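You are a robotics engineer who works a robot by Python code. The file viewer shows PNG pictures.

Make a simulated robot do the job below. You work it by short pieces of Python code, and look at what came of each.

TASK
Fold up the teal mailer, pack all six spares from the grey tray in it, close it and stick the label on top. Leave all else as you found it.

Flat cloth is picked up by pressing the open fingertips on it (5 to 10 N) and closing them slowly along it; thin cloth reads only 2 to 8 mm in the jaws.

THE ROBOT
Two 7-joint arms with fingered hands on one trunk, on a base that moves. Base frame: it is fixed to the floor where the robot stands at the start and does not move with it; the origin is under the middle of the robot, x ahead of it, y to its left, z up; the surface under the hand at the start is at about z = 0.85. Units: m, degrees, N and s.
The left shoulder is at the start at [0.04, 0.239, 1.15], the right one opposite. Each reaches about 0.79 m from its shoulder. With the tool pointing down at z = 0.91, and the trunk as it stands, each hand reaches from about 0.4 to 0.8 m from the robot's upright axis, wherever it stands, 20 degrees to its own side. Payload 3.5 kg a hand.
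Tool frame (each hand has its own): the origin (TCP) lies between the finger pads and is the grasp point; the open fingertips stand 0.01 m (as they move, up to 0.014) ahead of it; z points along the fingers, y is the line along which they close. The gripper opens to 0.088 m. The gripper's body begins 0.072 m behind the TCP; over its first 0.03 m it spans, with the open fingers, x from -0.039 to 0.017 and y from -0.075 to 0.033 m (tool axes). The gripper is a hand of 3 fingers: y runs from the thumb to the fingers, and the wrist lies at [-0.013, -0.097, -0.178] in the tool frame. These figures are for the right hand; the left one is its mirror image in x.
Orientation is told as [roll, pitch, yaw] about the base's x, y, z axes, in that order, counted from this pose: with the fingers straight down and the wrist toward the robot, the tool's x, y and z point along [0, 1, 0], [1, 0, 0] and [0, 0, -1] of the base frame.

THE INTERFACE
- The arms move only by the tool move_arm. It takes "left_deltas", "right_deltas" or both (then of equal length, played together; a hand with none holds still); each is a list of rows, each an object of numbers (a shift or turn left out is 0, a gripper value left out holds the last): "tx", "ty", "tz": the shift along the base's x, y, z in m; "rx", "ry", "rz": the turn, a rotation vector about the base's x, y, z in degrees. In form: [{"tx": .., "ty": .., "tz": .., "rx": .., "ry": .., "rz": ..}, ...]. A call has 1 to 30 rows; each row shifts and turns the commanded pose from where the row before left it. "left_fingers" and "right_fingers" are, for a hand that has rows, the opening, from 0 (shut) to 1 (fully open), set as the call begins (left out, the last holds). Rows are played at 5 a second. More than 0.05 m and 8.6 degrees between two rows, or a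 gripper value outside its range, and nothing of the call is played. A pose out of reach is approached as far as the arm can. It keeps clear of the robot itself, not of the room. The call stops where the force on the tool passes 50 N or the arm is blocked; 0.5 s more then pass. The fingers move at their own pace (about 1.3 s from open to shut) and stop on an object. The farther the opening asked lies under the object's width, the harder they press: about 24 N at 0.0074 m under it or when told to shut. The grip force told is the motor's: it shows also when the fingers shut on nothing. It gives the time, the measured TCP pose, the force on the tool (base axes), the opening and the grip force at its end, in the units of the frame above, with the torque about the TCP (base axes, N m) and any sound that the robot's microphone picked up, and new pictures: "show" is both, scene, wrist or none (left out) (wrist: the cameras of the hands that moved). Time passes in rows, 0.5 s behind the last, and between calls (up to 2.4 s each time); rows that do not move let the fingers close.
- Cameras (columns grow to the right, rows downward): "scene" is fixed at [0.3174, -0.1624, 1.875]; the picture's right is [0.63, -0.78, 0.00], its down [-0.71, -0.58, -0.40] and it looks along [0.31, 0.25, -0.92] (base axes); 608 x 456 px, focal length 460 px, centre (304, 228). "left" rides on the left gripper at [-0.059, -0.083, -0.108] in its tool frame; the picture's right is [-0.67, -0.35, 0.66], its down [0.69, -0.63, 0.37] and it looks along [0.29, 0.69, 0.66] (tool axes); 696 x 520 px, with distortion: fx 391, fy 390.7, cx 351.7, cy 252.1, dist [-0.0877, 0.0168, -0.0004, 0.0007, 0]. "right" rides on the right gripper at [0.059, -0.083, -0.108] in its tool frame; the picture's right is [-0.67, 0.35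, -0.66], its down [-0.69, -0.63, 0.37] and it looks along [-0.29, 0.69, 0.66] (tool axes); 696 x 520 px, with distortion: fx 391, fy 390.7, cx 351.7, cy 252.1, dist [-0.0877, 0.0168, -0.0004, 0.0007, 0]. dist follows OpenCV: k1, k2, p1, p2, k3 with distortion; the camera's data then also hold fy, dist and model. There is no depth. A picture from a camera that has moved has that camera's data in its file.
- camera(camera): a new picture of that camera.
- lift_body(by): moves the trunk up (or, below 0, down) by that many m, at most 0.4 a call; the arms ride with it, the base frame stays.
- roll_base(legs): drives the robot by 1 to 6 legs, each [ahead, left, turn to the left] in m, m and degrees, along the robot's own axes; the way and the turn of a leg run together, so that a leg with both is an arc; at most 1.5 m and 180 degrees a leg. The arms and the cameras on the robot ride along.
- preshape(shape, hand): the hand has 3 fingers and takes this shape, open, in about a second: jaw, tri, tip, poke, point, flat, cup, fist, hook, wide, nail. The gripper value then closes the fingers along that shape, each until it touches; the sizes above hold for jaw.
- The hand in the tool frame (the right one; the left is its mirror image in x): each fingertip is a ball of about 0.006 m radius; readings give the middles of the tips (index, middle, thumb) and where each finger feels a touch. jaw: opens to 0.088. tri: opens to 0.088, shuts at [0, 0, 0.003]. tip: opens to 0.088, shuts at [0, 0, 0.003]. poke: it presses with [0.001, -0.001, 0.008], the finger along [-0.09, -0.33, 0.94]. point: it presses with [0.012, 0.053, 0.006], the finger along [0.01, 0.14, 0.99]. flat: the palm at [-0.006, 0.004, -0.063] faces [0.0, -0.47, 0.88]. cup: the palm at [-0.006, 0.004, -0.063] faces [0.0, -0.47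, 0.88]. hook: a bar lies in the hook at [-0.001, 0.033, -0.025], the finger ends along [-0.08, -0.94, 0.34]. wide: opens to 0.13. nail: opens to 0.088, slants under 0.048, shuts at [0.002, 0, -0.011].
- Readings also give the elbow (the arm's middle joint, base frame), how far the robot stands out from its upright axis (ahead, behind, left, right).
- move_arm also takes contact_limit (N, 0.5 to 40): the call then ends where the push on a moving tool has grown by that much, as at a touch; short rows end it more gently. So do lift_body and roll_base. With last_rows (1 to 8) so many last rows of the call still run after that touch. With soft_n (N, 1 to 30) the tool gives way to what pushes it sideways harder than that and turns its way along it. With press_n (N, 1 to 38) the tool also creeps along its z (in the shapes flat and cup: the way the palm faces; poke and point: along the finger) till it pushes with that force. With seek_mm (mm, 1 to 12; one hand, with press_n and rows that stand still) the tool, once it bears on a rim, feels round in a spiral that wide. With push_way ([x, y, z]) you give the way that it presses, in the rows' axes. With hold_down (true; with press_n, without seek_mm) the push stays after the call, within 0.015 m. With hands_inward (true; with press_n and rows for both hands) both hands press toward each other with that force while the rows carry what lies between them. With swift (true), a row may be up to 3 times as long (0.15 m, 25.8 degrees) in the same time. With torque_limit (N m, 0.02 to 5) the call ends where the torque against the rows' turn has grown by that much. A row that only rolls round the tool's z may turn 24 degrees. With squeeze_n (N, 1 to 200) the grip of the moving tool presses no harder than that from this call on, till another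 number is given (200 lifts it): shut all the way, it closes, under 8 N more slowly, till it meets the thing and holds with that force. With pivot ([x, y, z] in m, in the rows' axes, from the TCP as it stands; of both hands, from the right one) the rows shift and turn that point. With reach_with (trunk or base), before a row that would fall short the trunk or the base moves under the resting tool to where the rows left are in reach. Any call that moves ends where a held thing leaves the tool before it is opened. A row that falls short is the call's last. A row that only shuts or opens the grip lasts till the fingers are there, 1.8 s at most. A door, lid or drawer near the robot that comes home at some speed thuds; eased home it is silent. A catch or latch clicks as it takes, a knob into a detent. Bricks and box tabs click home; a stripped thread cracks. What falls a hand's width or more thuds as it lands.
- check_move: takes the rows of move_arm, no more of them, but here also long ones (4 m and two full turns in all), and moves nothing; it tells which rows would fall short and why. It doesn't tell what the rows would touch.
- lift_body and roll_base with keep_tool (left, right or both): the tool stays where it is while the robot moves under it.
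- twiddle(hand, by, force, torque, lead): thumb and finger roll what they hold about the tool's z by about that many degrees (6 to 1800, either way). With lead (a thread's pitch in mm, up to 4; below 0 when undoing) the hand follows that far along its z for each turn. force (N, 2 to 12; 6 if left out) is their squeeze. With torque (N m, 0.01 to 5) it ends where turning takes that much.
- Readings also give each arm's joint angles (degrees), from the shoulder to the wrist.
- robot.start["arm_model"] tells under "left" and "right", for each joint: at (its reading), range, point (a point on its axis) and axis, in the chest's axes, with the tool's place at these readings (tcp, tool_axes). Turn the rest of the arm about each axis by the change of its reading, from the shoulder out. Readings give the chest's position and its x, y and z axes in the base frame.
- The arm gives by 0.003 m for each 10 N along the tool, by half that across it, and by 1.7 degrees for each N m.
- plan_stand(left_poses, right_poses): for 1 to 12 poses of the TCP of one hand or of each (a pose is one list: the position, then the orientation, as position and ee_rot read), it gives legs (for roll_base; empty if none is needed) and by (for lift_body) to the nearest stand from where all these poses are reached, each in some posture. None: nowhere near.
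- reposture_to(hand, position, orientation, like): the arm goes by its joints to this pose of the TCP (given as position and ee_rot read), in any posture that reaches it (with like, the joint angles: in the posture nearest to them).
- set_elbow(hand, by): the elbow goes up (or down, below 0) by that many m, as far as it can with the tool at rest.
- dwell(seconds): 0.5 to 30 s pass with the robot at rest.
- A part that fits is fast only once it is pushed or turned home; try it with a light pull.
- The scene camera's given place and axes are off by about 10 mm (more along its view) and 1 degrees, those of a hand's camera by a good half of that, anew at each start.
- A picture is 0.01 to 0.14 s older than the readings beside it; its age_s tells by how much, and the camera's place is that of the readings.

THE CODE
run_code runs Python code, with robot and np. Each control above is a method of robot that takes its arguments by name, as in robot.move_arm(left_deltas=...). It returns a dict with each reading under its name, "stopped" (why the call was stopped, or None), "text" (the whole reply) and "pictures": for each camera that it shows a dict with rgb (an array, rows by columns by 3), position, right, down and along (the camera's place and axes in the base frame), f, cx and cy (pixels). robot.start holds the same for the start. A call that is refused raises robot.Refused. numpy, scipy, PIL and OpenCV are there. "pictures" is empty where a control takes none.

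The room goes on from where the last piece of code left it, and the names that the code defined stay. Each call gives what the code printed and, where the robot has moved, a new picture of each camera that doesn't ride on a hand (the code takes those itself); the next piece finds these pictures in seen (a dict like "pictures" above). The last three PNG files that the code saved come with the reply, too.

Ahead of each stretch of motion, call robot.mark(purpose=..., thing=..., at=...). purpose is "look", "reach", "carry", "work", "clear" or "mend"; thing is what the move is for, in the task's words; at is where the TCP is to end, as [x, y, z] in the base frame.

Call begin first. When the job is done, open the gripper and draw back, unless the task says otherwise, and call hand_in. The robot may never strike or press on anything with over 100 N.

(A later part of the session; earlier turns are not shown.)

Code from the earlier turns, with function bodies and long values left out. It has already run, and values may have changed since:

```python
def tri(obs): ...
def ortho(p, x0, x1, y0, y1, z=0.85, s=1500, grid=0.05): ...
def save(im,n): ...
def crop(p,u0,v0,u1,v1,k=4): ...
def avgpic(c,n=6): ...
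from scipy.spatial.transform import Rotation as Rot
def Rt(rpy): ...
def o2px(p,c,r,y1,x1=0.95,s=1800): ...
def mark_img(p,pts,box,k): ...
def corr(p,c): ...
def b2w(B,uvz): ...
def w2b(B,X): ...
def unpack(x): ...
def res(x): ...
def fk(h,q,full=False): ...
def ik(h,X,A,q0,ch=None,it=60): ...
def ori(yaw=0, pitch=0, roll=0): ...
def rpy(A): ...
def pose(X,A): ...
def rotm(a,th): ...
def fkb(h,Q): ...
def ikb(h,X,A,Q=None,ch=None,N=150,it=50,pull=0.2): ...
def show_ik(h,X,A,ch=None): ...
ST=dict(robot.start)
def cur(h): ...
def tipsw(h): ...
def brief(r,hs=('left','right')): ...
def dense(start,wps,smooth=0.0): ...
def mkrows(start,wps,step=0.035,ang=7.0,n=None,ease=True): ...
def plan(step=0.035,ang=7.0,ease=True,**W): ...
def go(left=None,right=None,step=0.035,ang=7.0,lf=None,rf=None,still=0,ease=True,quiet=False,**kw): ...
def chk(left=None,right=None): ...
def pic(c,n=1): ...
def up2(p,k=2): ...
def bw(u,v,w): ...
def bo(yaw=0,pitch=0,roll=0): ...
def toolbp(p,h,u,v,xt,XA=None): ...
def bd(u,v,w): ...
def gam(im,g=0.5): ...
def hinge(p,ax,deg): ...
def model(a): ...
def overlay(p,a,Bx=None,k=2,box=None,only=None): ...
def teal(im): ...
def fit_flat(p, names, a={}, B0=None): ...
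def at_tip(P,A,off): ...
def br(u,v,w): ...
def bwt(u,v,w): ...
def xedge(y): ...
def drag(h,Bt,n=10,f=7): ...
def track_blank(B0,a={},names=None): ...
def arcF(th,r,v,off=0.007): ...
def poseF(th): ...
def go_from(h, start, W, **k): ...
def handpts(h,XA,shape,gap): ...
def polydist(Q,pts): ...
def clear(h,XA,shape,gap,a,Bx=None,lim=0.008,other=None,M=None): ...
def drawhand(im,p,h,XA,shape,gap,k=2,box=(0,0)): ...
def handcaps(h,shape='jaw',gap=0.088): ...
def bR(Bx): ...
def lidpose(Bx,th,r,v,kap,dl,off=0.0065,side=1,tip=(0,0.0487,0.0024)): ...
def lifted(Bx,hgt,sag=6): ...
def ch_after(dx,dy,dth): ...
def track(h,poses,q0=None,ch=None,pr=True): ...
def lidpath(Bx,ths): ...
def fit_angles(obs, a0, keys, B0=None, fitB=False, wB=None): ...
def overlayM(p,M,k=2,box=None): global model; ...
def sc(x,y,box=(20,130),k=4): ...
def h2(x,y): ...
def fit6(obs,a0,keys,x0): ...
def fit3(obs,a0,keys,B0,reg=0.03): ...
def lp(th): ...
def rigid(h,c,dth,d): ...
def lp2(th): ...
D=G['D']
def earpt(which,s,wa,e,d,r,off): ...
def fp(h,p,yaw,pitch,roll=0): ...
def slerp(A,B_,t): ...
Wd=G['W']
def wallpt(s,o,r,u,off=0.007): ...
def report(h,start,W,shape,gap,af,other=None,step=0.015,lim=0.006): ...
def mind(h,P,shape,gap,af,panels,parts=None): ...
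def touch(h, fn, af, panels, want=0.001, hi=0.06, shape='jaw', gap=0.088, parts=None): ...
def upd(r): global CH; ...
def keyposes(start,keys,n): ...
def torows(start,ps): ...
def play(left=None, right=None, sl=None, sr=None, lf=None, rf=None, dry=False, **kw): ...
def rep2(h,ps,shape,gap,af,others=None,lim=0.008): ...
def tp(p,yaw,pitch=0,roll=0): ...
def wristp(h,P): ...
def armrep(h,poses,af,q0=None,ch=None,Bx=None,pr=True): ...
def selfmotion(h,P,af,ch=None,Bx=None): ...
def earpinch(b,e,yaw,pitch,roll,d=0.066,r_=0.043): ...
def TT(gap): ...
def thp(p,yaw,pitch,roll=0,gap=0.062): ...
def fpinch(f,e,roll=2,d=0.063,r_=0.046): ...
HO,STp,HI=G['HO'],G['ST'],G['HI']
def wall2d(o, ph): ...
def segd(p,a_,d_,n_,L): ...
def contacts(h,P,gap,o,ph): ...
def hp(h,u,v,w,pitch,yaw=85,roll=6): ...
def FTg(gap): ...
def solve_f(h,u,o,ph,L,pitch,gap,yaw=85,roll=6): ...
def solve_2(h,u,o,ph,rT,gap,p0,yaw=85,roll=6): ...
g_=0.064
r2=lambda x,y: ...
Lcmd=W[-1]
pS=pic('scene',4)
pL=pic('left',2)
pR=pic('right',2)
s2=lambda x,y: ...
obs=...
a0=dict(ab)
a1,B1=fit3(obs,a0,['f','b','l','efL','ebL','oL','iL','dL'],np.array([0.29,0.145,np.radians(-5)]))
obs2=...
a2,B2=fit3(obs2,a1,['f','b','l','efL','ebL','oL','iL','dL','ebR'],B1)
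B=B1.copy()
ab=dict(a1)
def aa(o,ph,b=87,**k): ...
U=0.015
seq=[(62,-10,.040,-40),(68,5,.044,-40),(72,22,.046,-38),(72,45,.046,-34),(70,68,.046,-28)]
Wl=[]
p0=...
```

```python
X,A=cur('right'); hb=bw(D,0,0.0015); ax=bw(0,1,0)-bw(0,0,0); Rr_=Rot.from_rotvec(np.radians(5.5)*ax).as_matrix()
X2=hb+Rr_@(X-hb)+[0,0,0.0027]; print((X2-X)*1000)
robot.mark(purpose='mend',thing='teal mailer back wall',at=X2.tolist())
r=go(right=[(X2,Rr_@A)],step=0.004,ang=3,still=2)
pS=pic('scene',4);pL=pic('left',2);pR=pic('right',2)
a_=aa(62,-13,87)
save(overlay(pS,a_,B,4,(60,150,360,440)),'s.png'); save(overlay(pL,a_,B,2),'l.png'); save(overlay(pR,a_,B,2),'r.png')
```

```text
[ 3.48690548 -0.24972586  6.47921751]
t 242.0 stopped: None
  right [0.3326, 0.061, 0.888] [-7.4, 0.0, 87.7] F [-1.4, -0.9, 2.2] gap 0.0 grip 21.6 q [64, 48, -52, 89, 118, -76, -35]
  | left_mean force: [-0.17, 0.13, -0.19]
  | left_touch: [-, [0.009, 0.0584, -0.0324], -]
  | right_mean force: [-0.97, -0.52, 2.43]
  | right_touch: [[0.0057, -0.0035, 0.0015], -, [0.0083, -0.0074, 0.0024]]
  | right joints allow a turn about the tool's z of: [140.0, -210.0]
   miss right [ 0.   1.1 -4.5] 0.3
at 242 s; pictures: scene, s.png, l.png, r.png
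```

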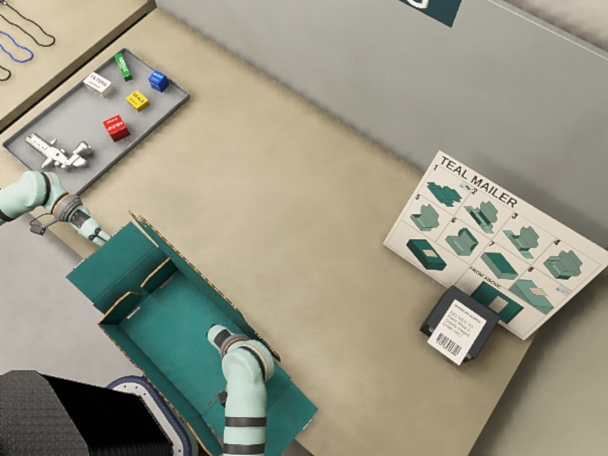

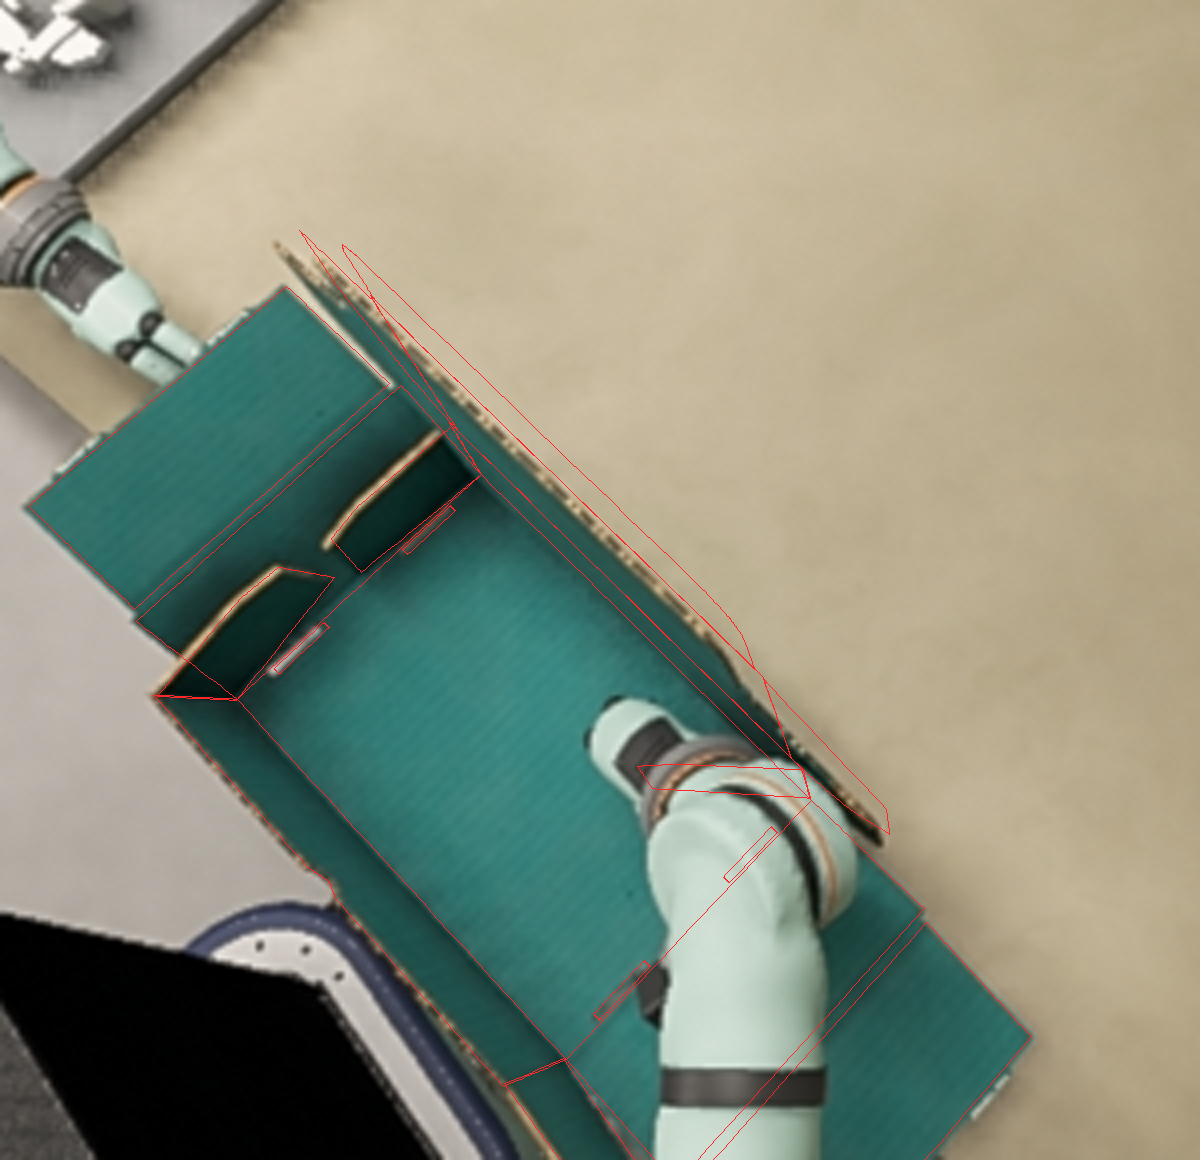

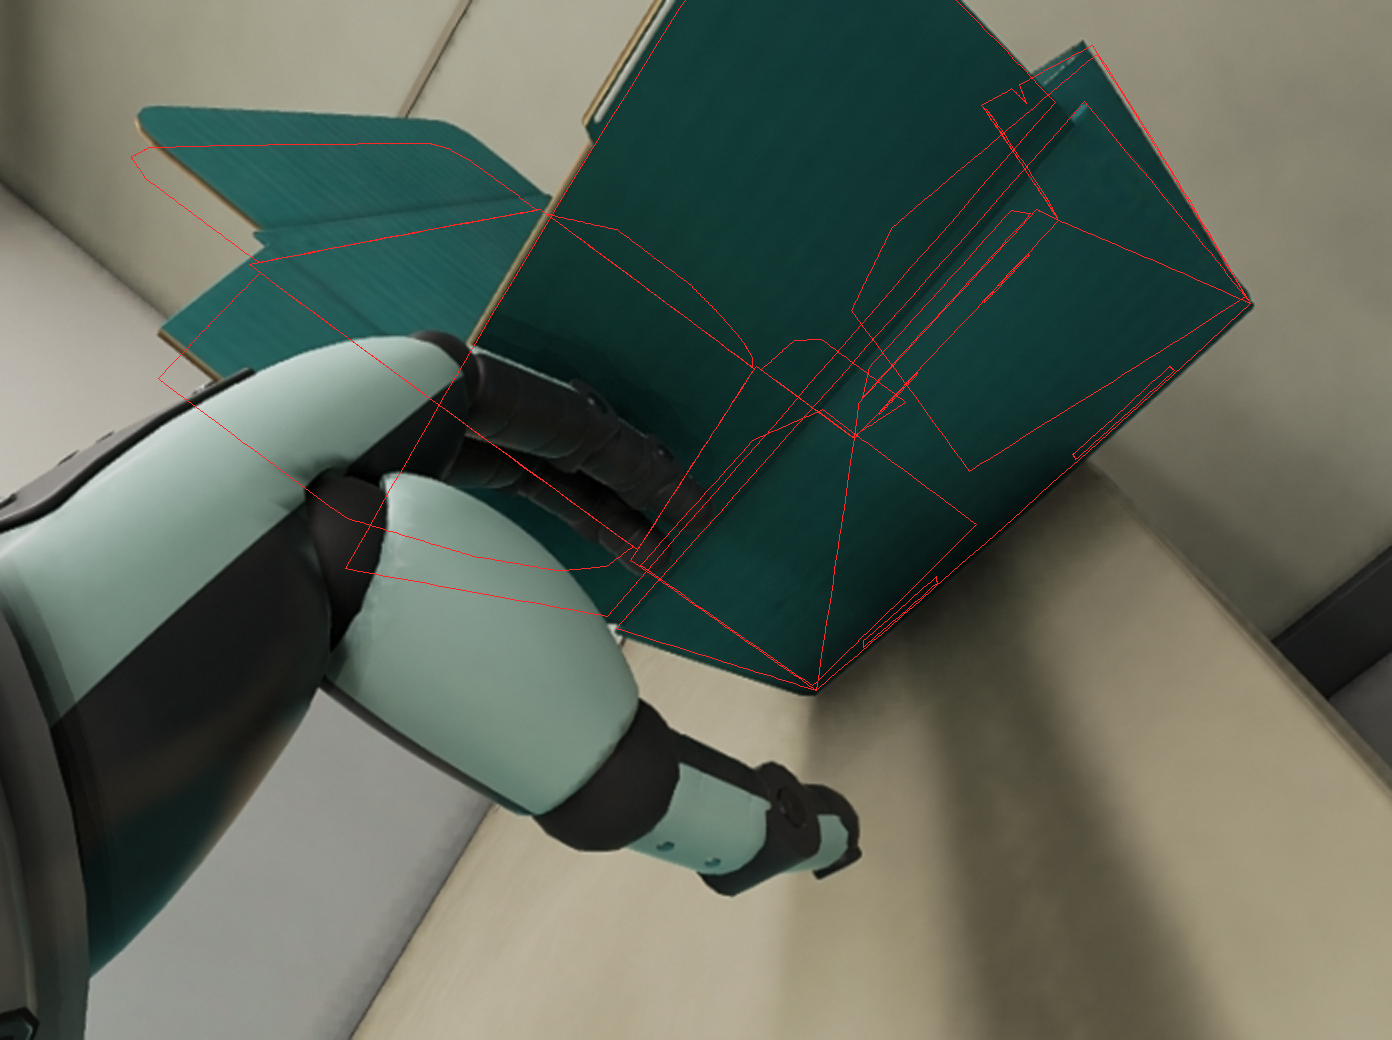

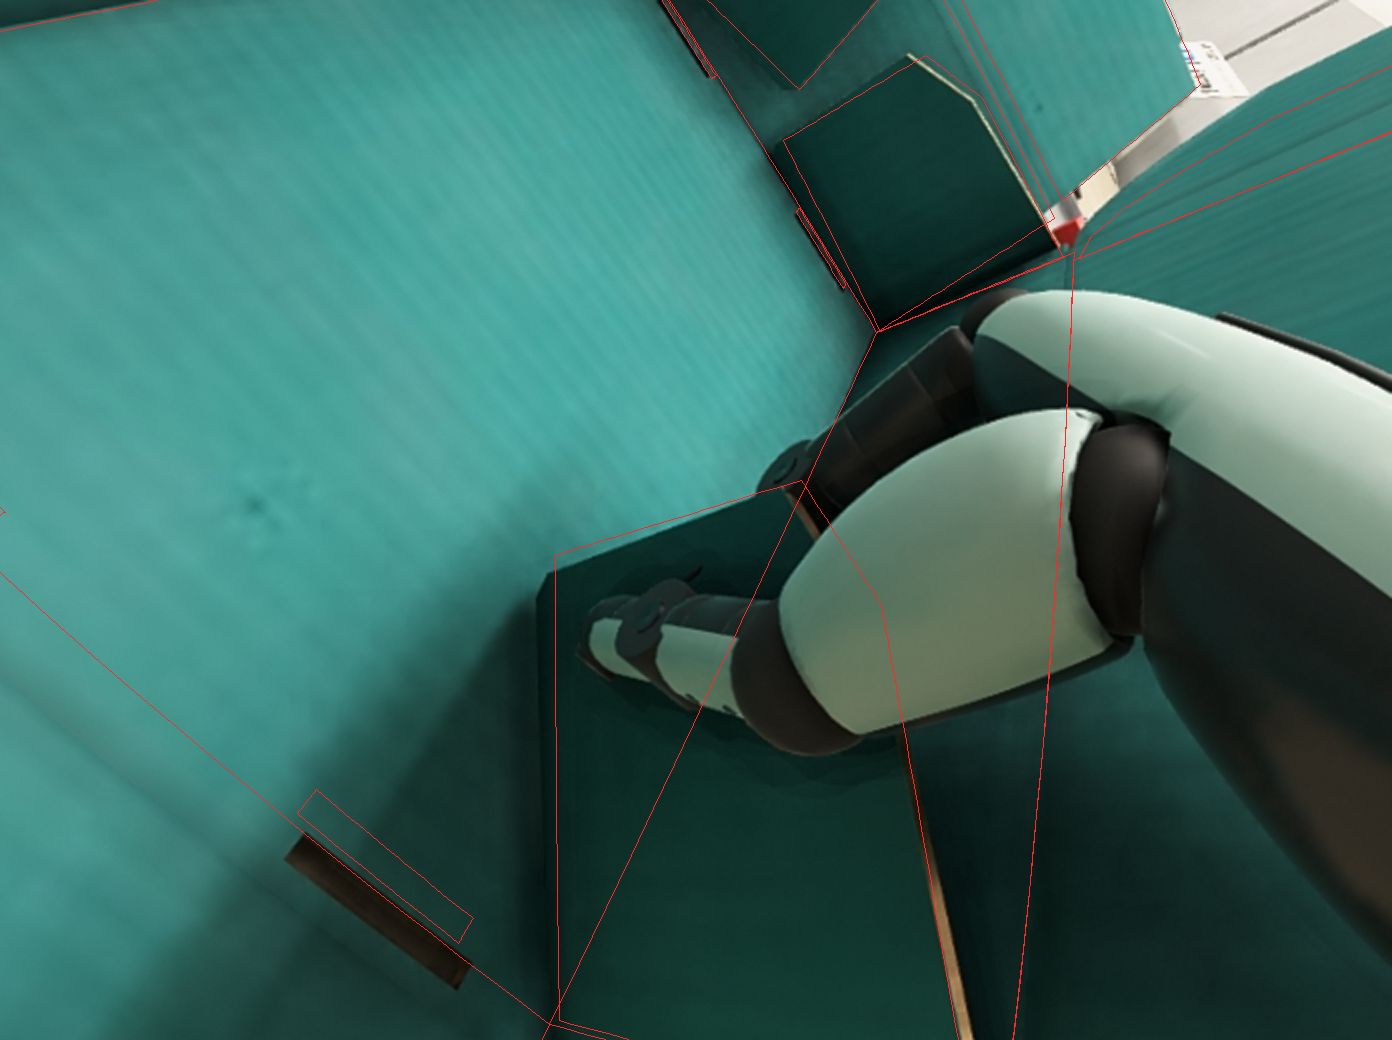

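```python
X,A=cur('right'); Rr_=Rot.from_rotvec(np.radians(3.2)*ax).as_matrix(); X2=hb+Rr_@(X-hb)+[0,0,0.0003]; print((X2-X)*1000)
robot.mark(purpose='work',thing='teal mailer left wall',at=Wl[2][0].tolist())
Lp=keyposes(Lcmd,[(2,Wl[0]),(5,Wl[1]),(8,Wl[2])],8); Rp=keyposes(cur('right'),[(2,(X2,Rr_@A))],2)
r=play(left=Lp,right=Rp,sl=Lcmd,contact_limit=5); Lcmd=Wl[2]
pS=pic('scene',4);pL=pic('left',2);pR=pic('right',2)
a_=aa(72,22,88)
save(overlay(pS,a_,B,4,(60,150,360,440)),'s.png'); save(overlay(pL,a_,B,2),'l.png'); save(overlay(pR,a_,B,2),'r.png')
```

```text
[ 2.09085137 -0.14974299  2.34535874]
left rows 8 max step 0.012 2.1
right rows 8 max step 0.002 1.6
t 246.2 stopped: None
  left [0.3123, 0.3464, 0.9659] [5.9, -37.9, -89.1] F [-0.3, 0.7, -0.8] gap 0.0629 grip 0.2 q [22, 54, -8, 111, 132, -64, -42]
  right [0.3334, 0.0595, 0.8887] [-4.0, 0.2, 87.5] F [-1.1, 0.1, 0.9] gap 0.0 grip 21.8 q [66, 47, -54, 86, 122, -80, -34]
  | left_touch: [-, [0.0093, 0.053, -0.0048], -]
  | right_touch: [[0.0068, -0.0039, 0.0016], -, [0.0074, -0.0078, 0.0025]]
  | left joints allow a turn about the tool's z of: [220.0, -30.0]
  | right joints allow a turn about the tool's z of: [140.0, -210.0]
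   miss left [1.  1.9 2.2] 0.1
   miss right [-1.3 -1.4 -1.6] 0.4
at 246 s; pictures: scene, s.png, l.png, r.png
```

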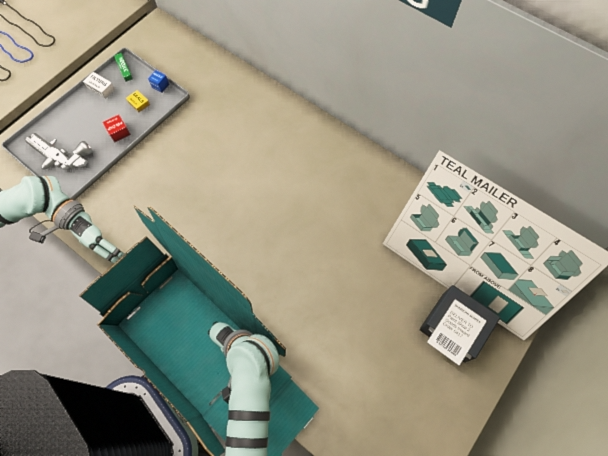

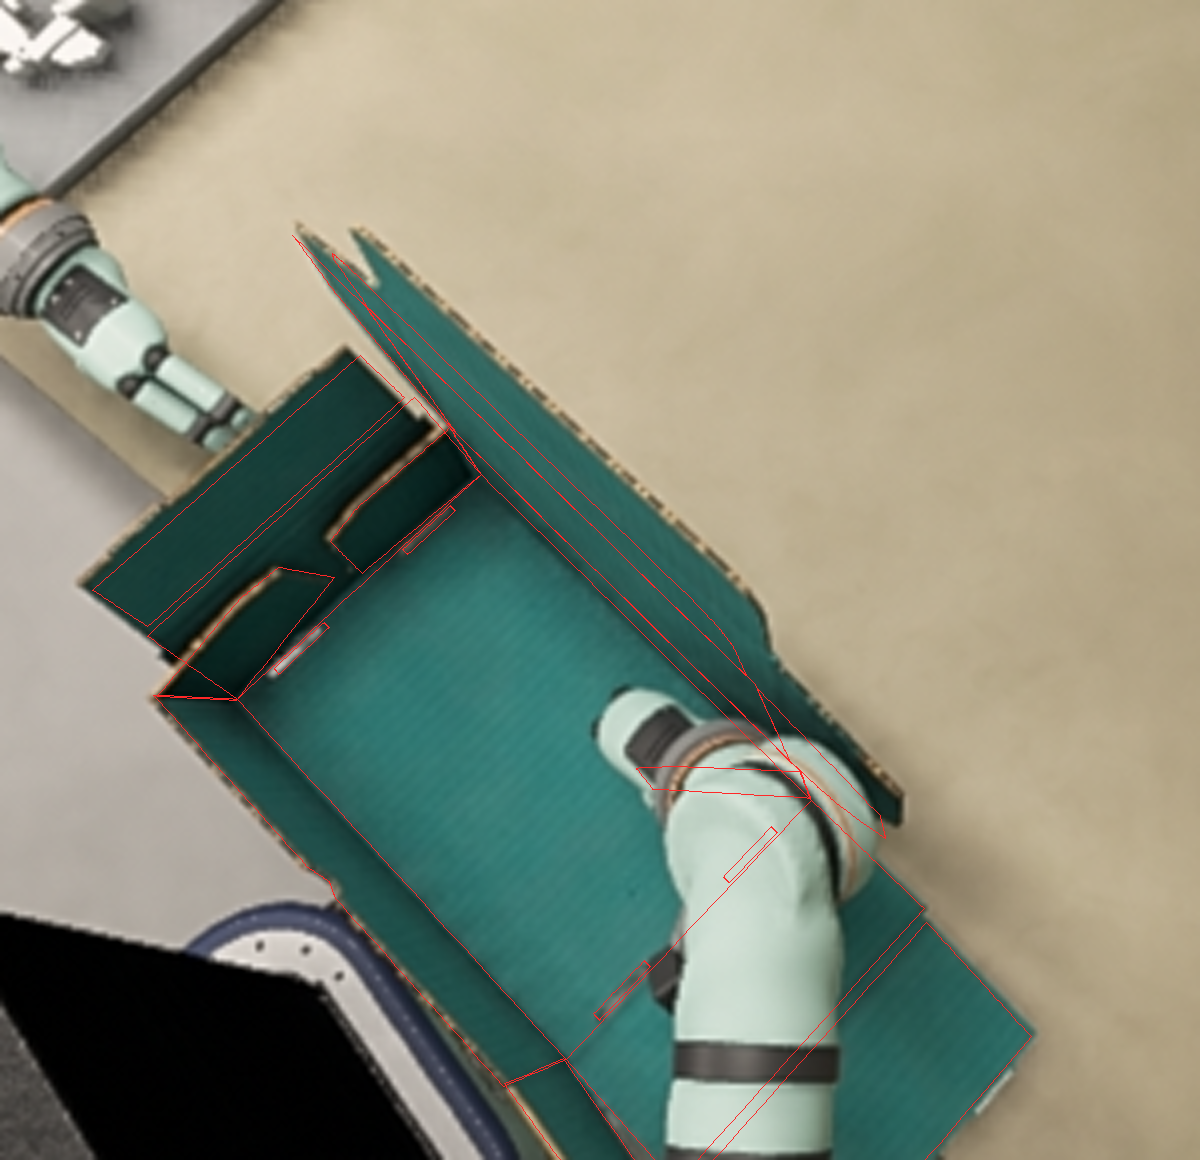

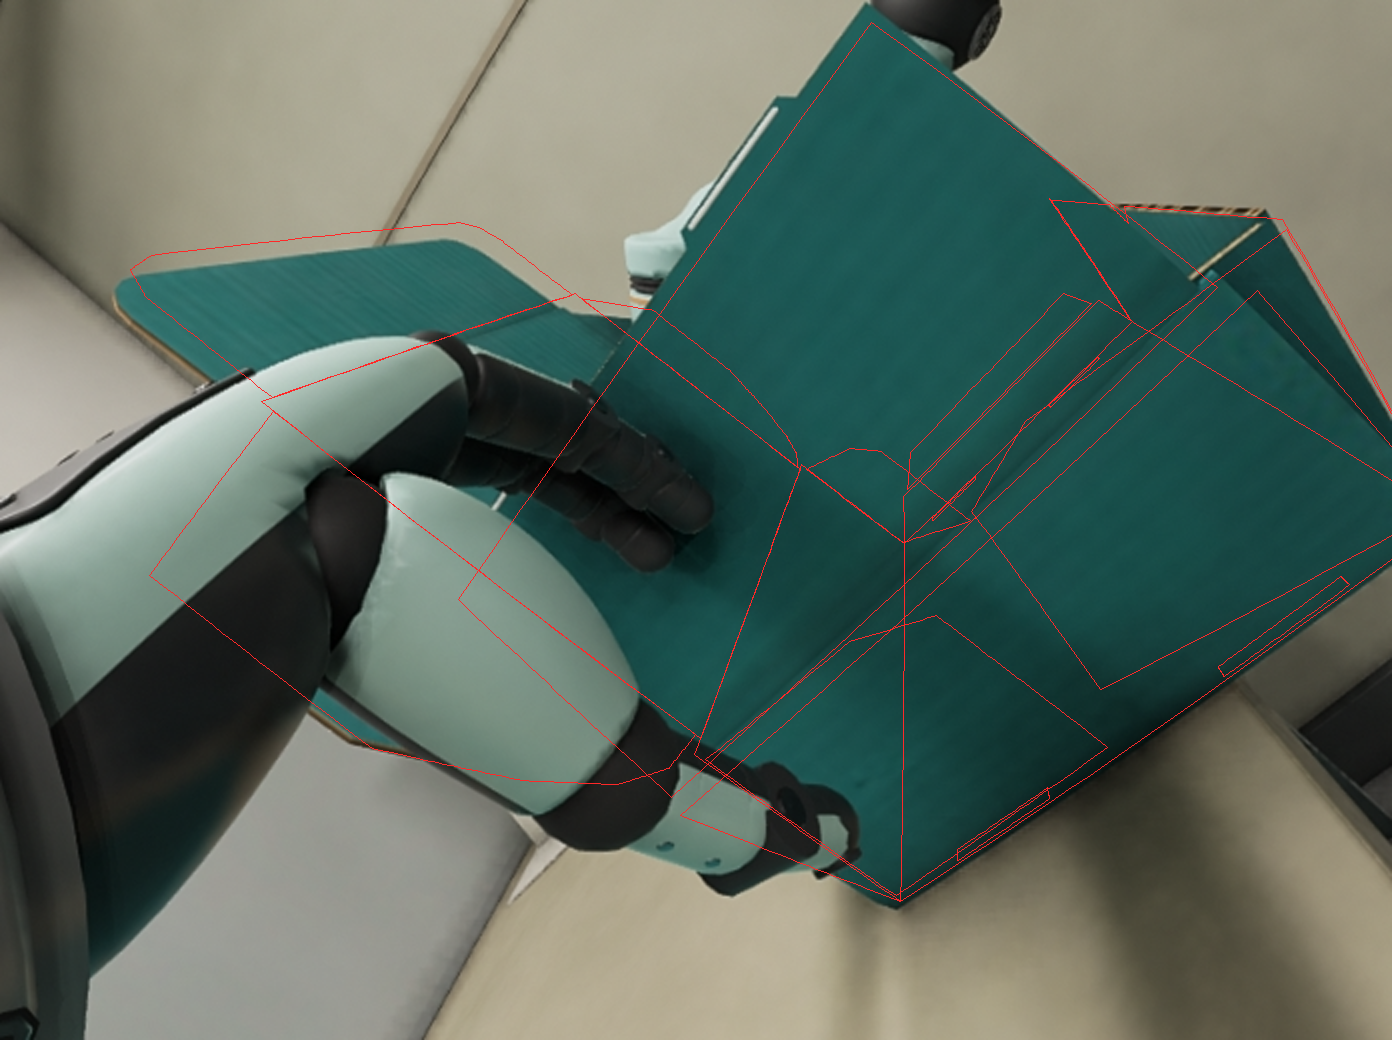

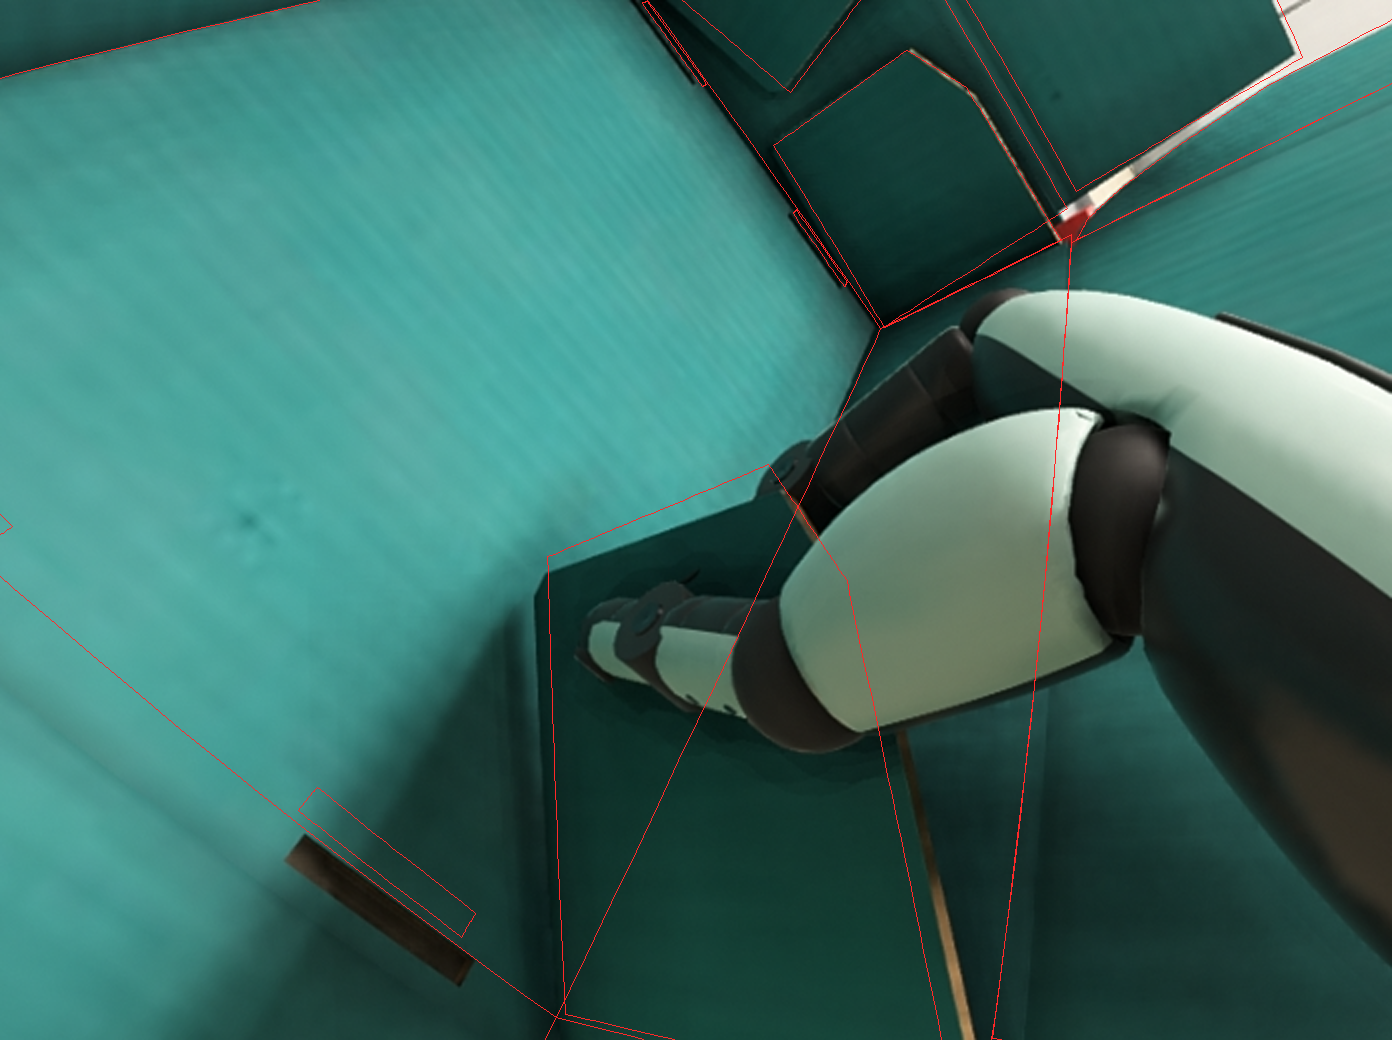

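```python
s3=lambda x,y:sc(x,y,(60,150),4)
obs=[(pS,'iL',1,s3(78,583)),(pS,'iL',2,s3(346,347)),(pS,'oL',1,s3(160,655)),(pS,'front',5,s3(153,697)),(pS,'base',3,s3(237,699)),(pS,'dL',5,s3(298,222)),(pS,'iR',2,s3(1035,1033)),(pL,'iL',1,h2(866,3)),(pL,'oL',1,h2(1213,270)),(pL,'oL',3,h2(897,908)),(pR,'iL',2,h2(1295,53)),(pR,'ebL',2,h2(910,50))]
a0=aa(80,4,88); a0['sL']=2
a1,B1=fit3(obs,a0,['b','l','oL','iL','f'],B)
o,ph=a1['oL'],a1['sL']+a1['iL']; print(contacts('left',cur('left'),g_,o,ph))
```

```text
[0.2855 0.1452] -3.64 {'f': 76.7, 'b': 87.2, 'l': -0.9, 'efL': 86.2, 'efR': -6.8, 'ebL': 87.7, 'oL': 82.8, 'sL': 2, 'iL': -7.5, 'ebR': 140, 'dL': -2.1, 'oR': 0} res [0.8 0.7 0.3 0.2 0.2 0.8 0.8 0.1 0.5 0.7 1.  0.3]
(np.float64(0.0010340538382376634), np.float64(0.06252778481747115), np.float64(0.07442761708600946), np.float64(0.1004189751179963))
at 246 s; pictures: none, as the robot has not moved
```

```python
B=B1.copy(); ab.update(f=77,b=87.2,l=-1)
Wl=[]
for o,ph,L,p in [(88,12,.052,-38),(88,35,.052,-36),(87,55,.053,-34),(86,72,.055,-32)]:
    P=solve_f('left',U,o,ph,L,p,g_); Wl.append(P)
    print(o,ph,w2b(B,P[0]).round(3),np.round(contacts('left',P,g_,o,ph),3),clear('left',P,'jaw',g_,aa(o,ph),other=('right',cur('right'),'jaw',0.003)))
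    # what if the outer wall falls back
    for o2 in (80,72):
        ph2=[x for x in range(0,140) if contacts('left',P,g_,o2,x)[0]>=0][0]; print('     alt',o2,ph2,np.round(contacts('left',P,g_,o2,ph2),3))
p0=-30
for o,ph,rT in [(86,88,.066),(88,100,.06),(89,115,.058),(89,132,.052)]:
    P,p0=solve_2('left',U,o,ph,rT,g_,p0); Wl.append(P)
    print(o,ph,round(p0),w2b(B,P[0]).round(3),np.round(contacts('left',P,g_,o,ph),3),clear('left',P,'jaw',g_,aa(o,ph),other=('right',cur('right'),'jaw',0.003)))
armrep('left',Wl,aa(80,90))
```

```text
88 12 [0.012 0.171 0.974] [-0.     0.052  0.051  0.1  ] {'itip/iL': 1, 'mtip/iL': 2, 'mid/iL': 4}
     alt 80 33 [0.001 0.055 0.039 0.106]
     alt 72 49 [0.    0.062 0.029 0.111]
88 35 [0.012 0.15  0.97 ] [-0.     0.052  0.031  0.096] {'itip/iL': 1, 'mtip/iL': 2}
     alt 80 53 [0.001 0.059 0.019 0.1  ]
     alt 72 66 [0.    0.069 0.01  0.102]
87 55 [0.012 0.136 0.961] [-0.     0.053  0.015  0.088] {'itip/iL': 1, 'mtip/iL': 2}
     alt 80 68 [0.001 0.062 0.005 0.09 ]
     alt 72 79 [ 0.001  0.073 -0.004  0.091]
86 72 [0.012 0.127 0.951] [-0.     0.055  0.006  0.079] {'ttip/oL': 7, 'itip/iL': 1, 'mtip/iL': 2}
     alt 80 81 [ 0.001  0.064 -0.002  0.08 ]
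     alt 72 90 [ 0.001  0.076 -0.014  0.08 ]
86 88 -30 [0.018 0.119 0.938] [-0.     0.057  0.     0.066] {'ttip/ebL': 3, 'thm/oL': 4, 'ttip/oL': 1, 'itip/iL': 1, 'mtip/iL': 2}
88 100 -22 [0.018 0.114 0.928] [ 0.     0.059 -0.     0.06 ] {'thm/ebL': 5, 'ttip/ebL': 1, 'thm/oL': 2, 'ttip/oL': 1, 'itip/iL': 1, 'mtip/iL': 1}
89 115 -9 [0.018 0.113 0.917] [-0.     0.062  0.     0.077] {'thm/ebL': 2, 'ttip/ebL': 2, 'thm/oL': 1, 'ttip/oL': 3, 'thm/iL': 7, 'itip/iL': 1, 'mtip/iL': 1}
89 132 0 [0.018 0.12  0.905] [0.    0.063 0.    0.097] {'thm/ebL': 5, 'ttip/ebL': 7, 'thm/oL': 2, 'ttip/oL': 8, 'thm/iL': 5, 'itip/iL': 1, 'mtip/iL': 1}
   [0.308 0.315 0.974] [ 25  52 -11 114 125 -61 -38] err 0.0 mar 30 elb [0.09 0.68 0.97] dL 147 table 130
   [0.307 0.294 0.97 ] [ 28  51 -15 114 120 -59 -33] err 0.0 mar 30 elb [0.1  0.67 0.97] dL 128 table 129
   [0.306 0.28  0.961] [ 30  50 -18 115 115 -59 -30] err 0.0 mar 29 elb [0.11 0.66 0.97] dL 116 table 126
   [0.305 0.271 0.951] [ 31  49 -20 114 111 -58 -28] err 0.0 mar 30 elb [0.11 0.65 0.97] dL 107 table 123
   [0.311 0.263 0.938] [ 33  47 -23 112 109 -59 -27] err 0.0 mar 32 elb [0.12 0.64 0.97] dL 95 table 117
   [0.311 0.258 0.928] [ 38  49 -28 113 103 -62 -19] err 0.0 mar 31 elb [0.14 0.64 0.98] dL 82 table 126
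   [0.311 0.257 0.917] [ 48  51 -37 113  98 -70  -5] err 0.0 mar 31 elb [0.17 0.63 1.02] dL 66 table 142
   [0.311 0.264 0.905] [ 53  51 -43 112  98 -77   1] err 0.0 mar 32 elb [0.18 0.62 1.03] dL 60 table 150
at 246 s; pictures: none, as the robot has not moved
```

```python
robot.mark(purpose='work',thing='teal mailer left wall',at=Wl[4][0].tolist())
def stage(h,start,W,n,lim=4.5,**kw):
    keys=[(n*(i+1)/len(W),P) for i,P in enumerate(W)]; ps=keyposes(start,keys,n)
    r=play(**{h:ps,('sl' if h=='left' else 'sr'):start},**kw)
    F=np.linalg.norm(r[h+'_force']); return r,(F<lim and not r['stopped'])
r,ok=stage('left',Lcmd,Wl[:2],6,contact_limit=5); Lcmd=Wl[1]; print(r['right_force'])
if ok:
    r,ok=stage('left',Lcmd,Wl[2:5],6,contact_limit=5); Lcmd=Wl[4]; print(r['right_force'])
pS=pic('scene',4);pL=pic('left',2);pR=pic('right',2)
a_=aa(86,88,87.2)
save(overlay(pS,a_,B,4,(60,150,360,440)),'s.png'); save(overlay(pL,a_,B,2),'l.png'); save(overlay(pR,a_,B,2),'r.png')
```

```text
left rows 6 max step 0.011 0.7
t 248.7 stopped: None
  left [0.3073, 0.2961, 0.9715] [5.8, -36.3, -88.9] F [-0.1, 3.1, 0.3] gap 0.0647 grip 0.1 q [28, 52, -16, 115, 120, -58, -34]
  | left_touch: [[-0.008, 0.0411, 0.0097], -, -]
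  | right_touch: [[0.0062, -0.0043, 0.0008], -, [0.0078, -0.0081, 0.0033]]
  | left joints allow a turn about the tool's z of: [230.0, -120.0]
   miss left [0.3 2.  1.7] 0.5
[-0.3, -0.6, 2.2]
left rows 6 max step 0.008 1.0
t 251.1 stopped: None
  left [0.3106, 0.2644, 0.9404] [5.5, -30.3, -88.6] F [-1.1, 1.6, 3.6] gap 0.0633 grip 0.0 q [34, 50, -24, 113, 110, -57, -27]
  | left_touch: [[-0.0057, 0.0368, 0.008], [0.0055, 0.0389, 0.0103], -]
  | right_touch: [[0.0056, -0.0051, 0.0008], -, [0.0081, -0.008, 0.0034]]
  | left joints allow a turn about the tool's z of: [230.0, -120.0]
   miss left [-0.   1.3  2.9] 0.6
[-0.9, -0.1, 0.8]
at 251 s; pictures: scene, s.png, l.png, r.png
```

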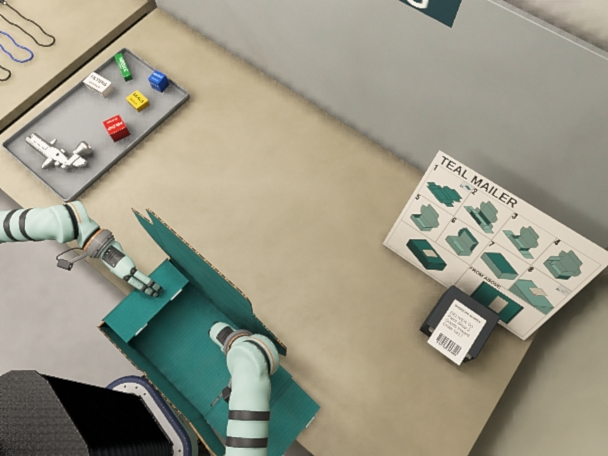

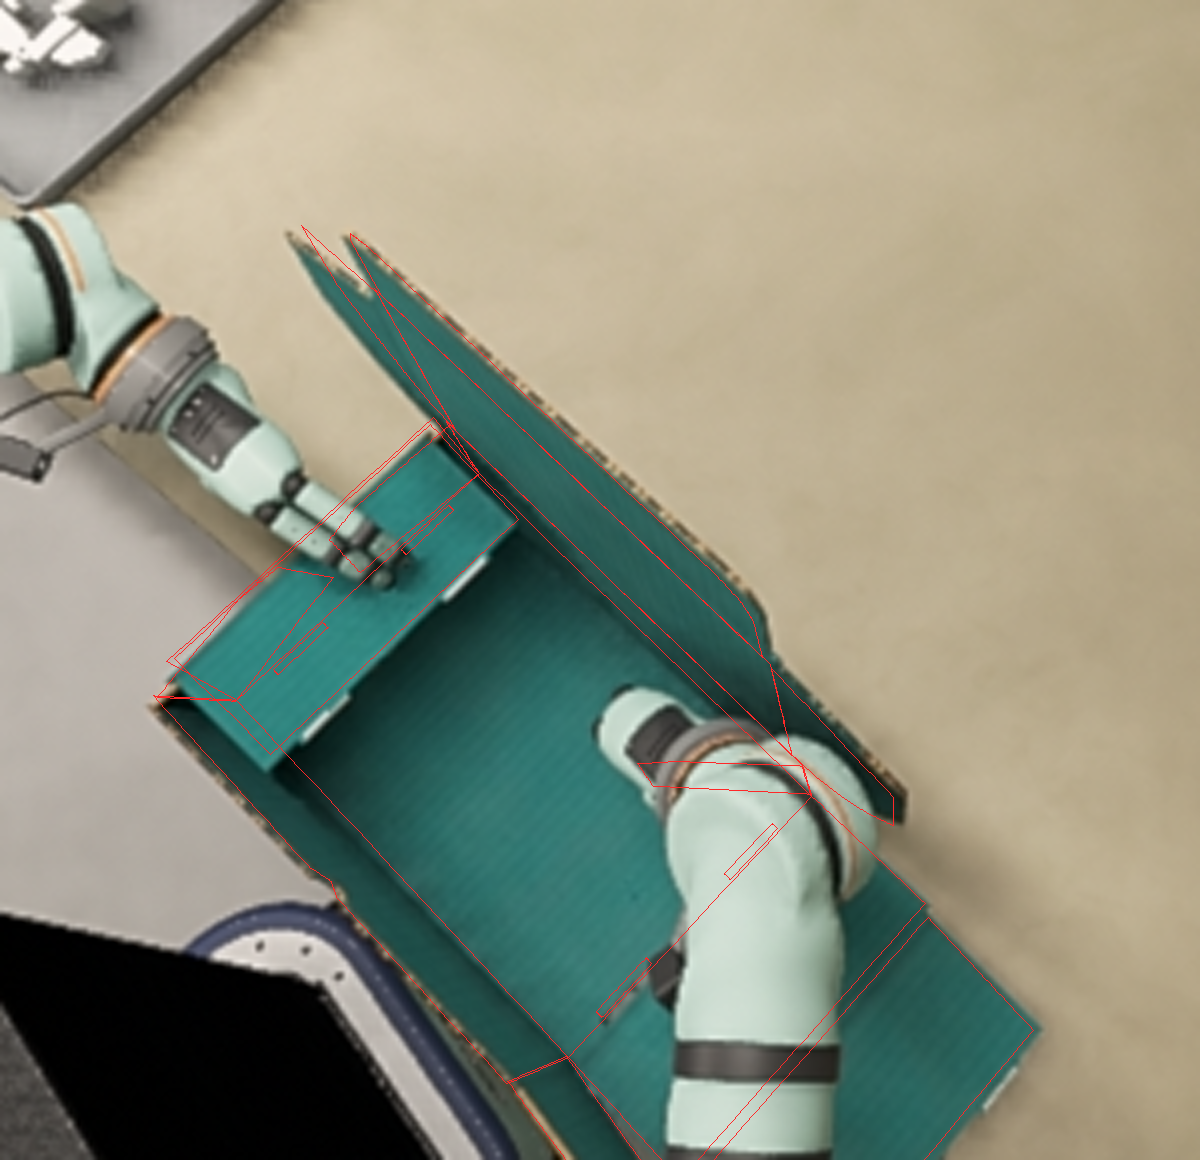

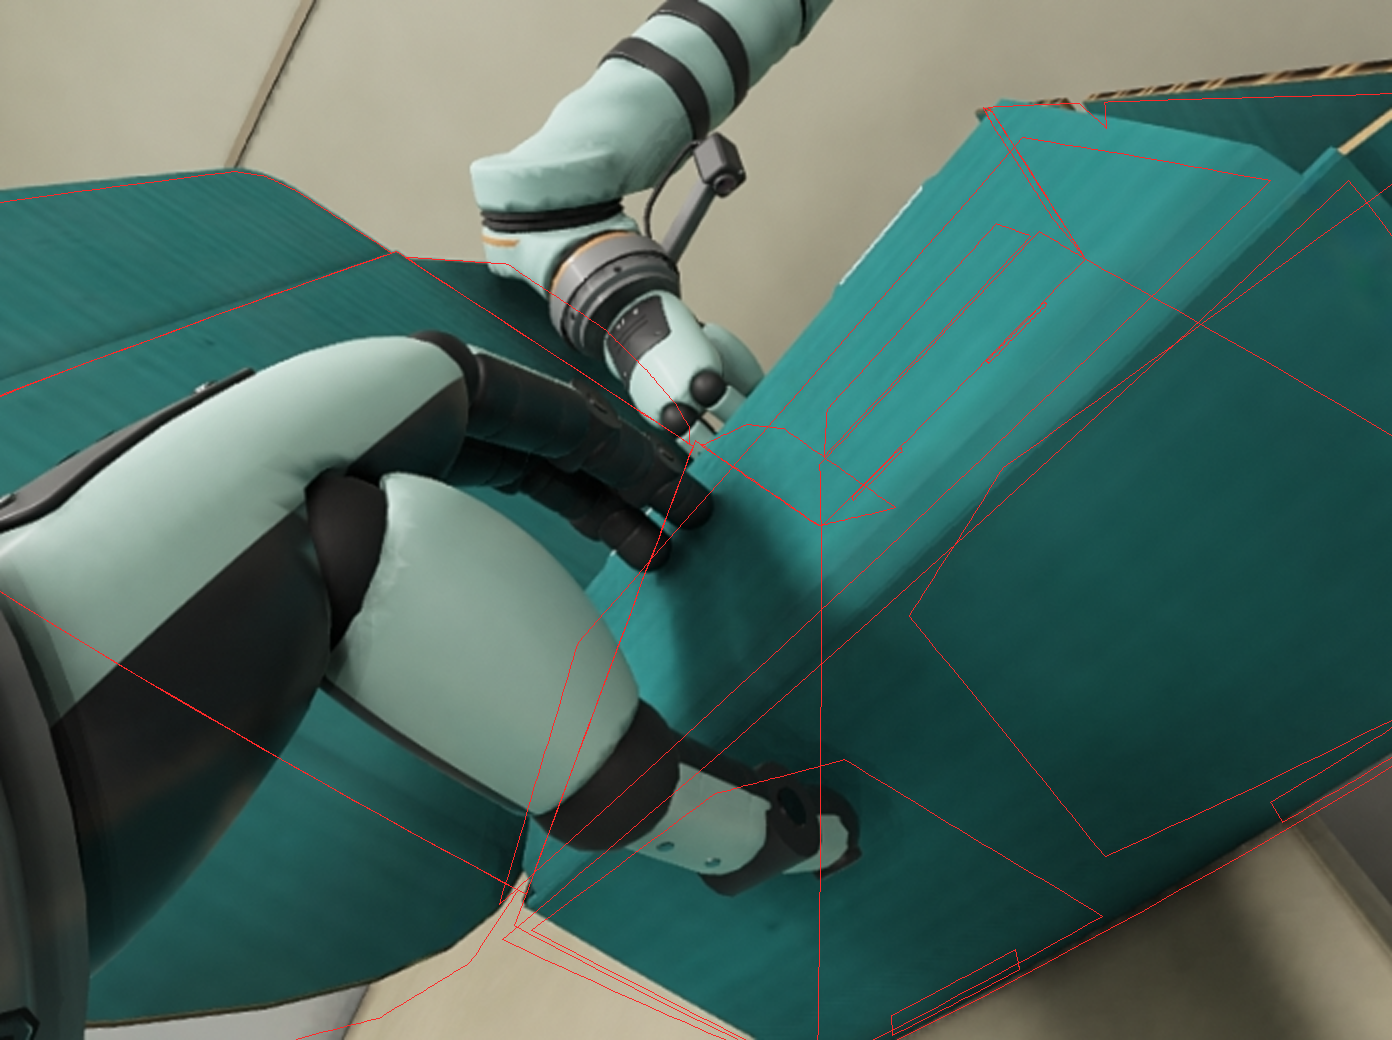

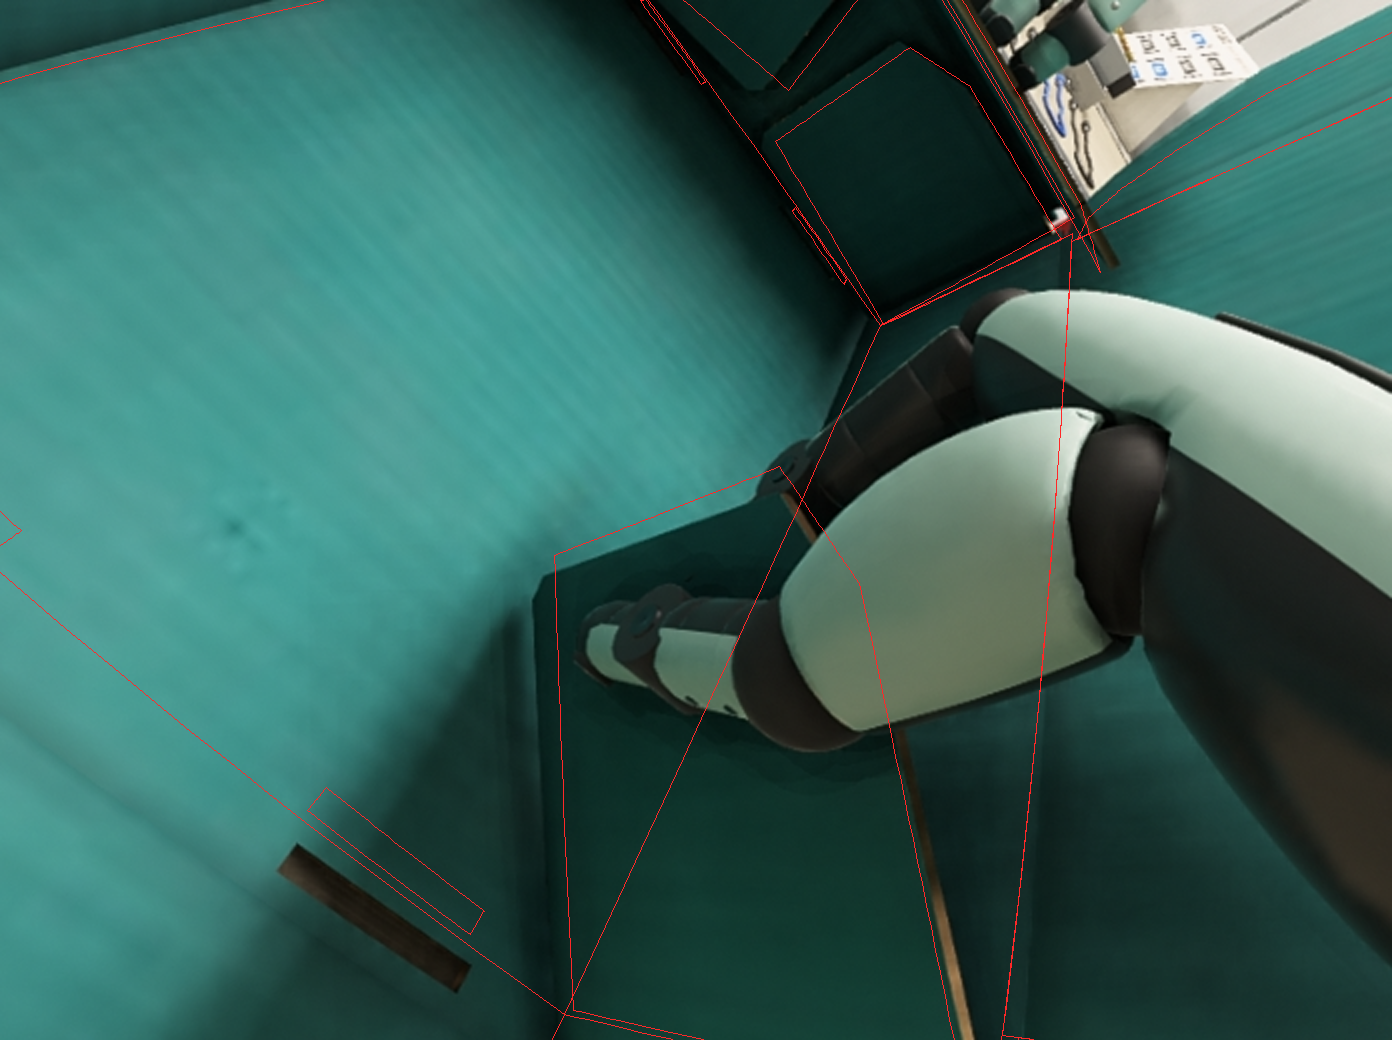

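```python
obs=[(pS,'iL',1,s3(270,770)),(pS,'iL',2,s3(518,521)),(pS,'front',5,s3(150,707)),(pS,'dL',5,s3(288,233)),(pS,'iR',2,s3(1041,1029)),(pL,'oL',1,h2(1338,150)),(pL,'iL',0,h2(1258,147)),(pL,'iL',1,h2(1000,101)),(pL,'oL',2,h2(525,905)),(pR,'iL',2,h2(1118,266)),(pR,'base',2,h2(869,316))]
a1,B1=fit3(obs,aa(86,88,87.2),['b','oL','sL','iL','f'],B)
print(contacts.__doc__, HO,STp,HI,Wd)
save(overlay(pL,a1,B1,2),'l.png'); save(gam(crop(pR,330,0,620,200,5),0.45),'r.png'); save(gam(crop(pL,560,20,696,140,8),0.7),'l2.png')
```

```text
[0.2834 0.143 ] -2.77 {'f': 76.5, 'b': 87.8, 'l': -1, 'efL': 86.2, 'efR': -6.8, 'ebL': 87.7, 'oL': 89.3, 'sL': 44.1, 'iL': 35.9, 'ebR': 140, 'dL': -2.1, 'oR': 0} res [0.9 1.  0.1 0.7 0.8 0.9 0.3 0.5 0.8 1.  0.8]
None 0.0855 0.006 0.08 0.139
at 251 s; pictures: l.png, r.png, l2.png
```

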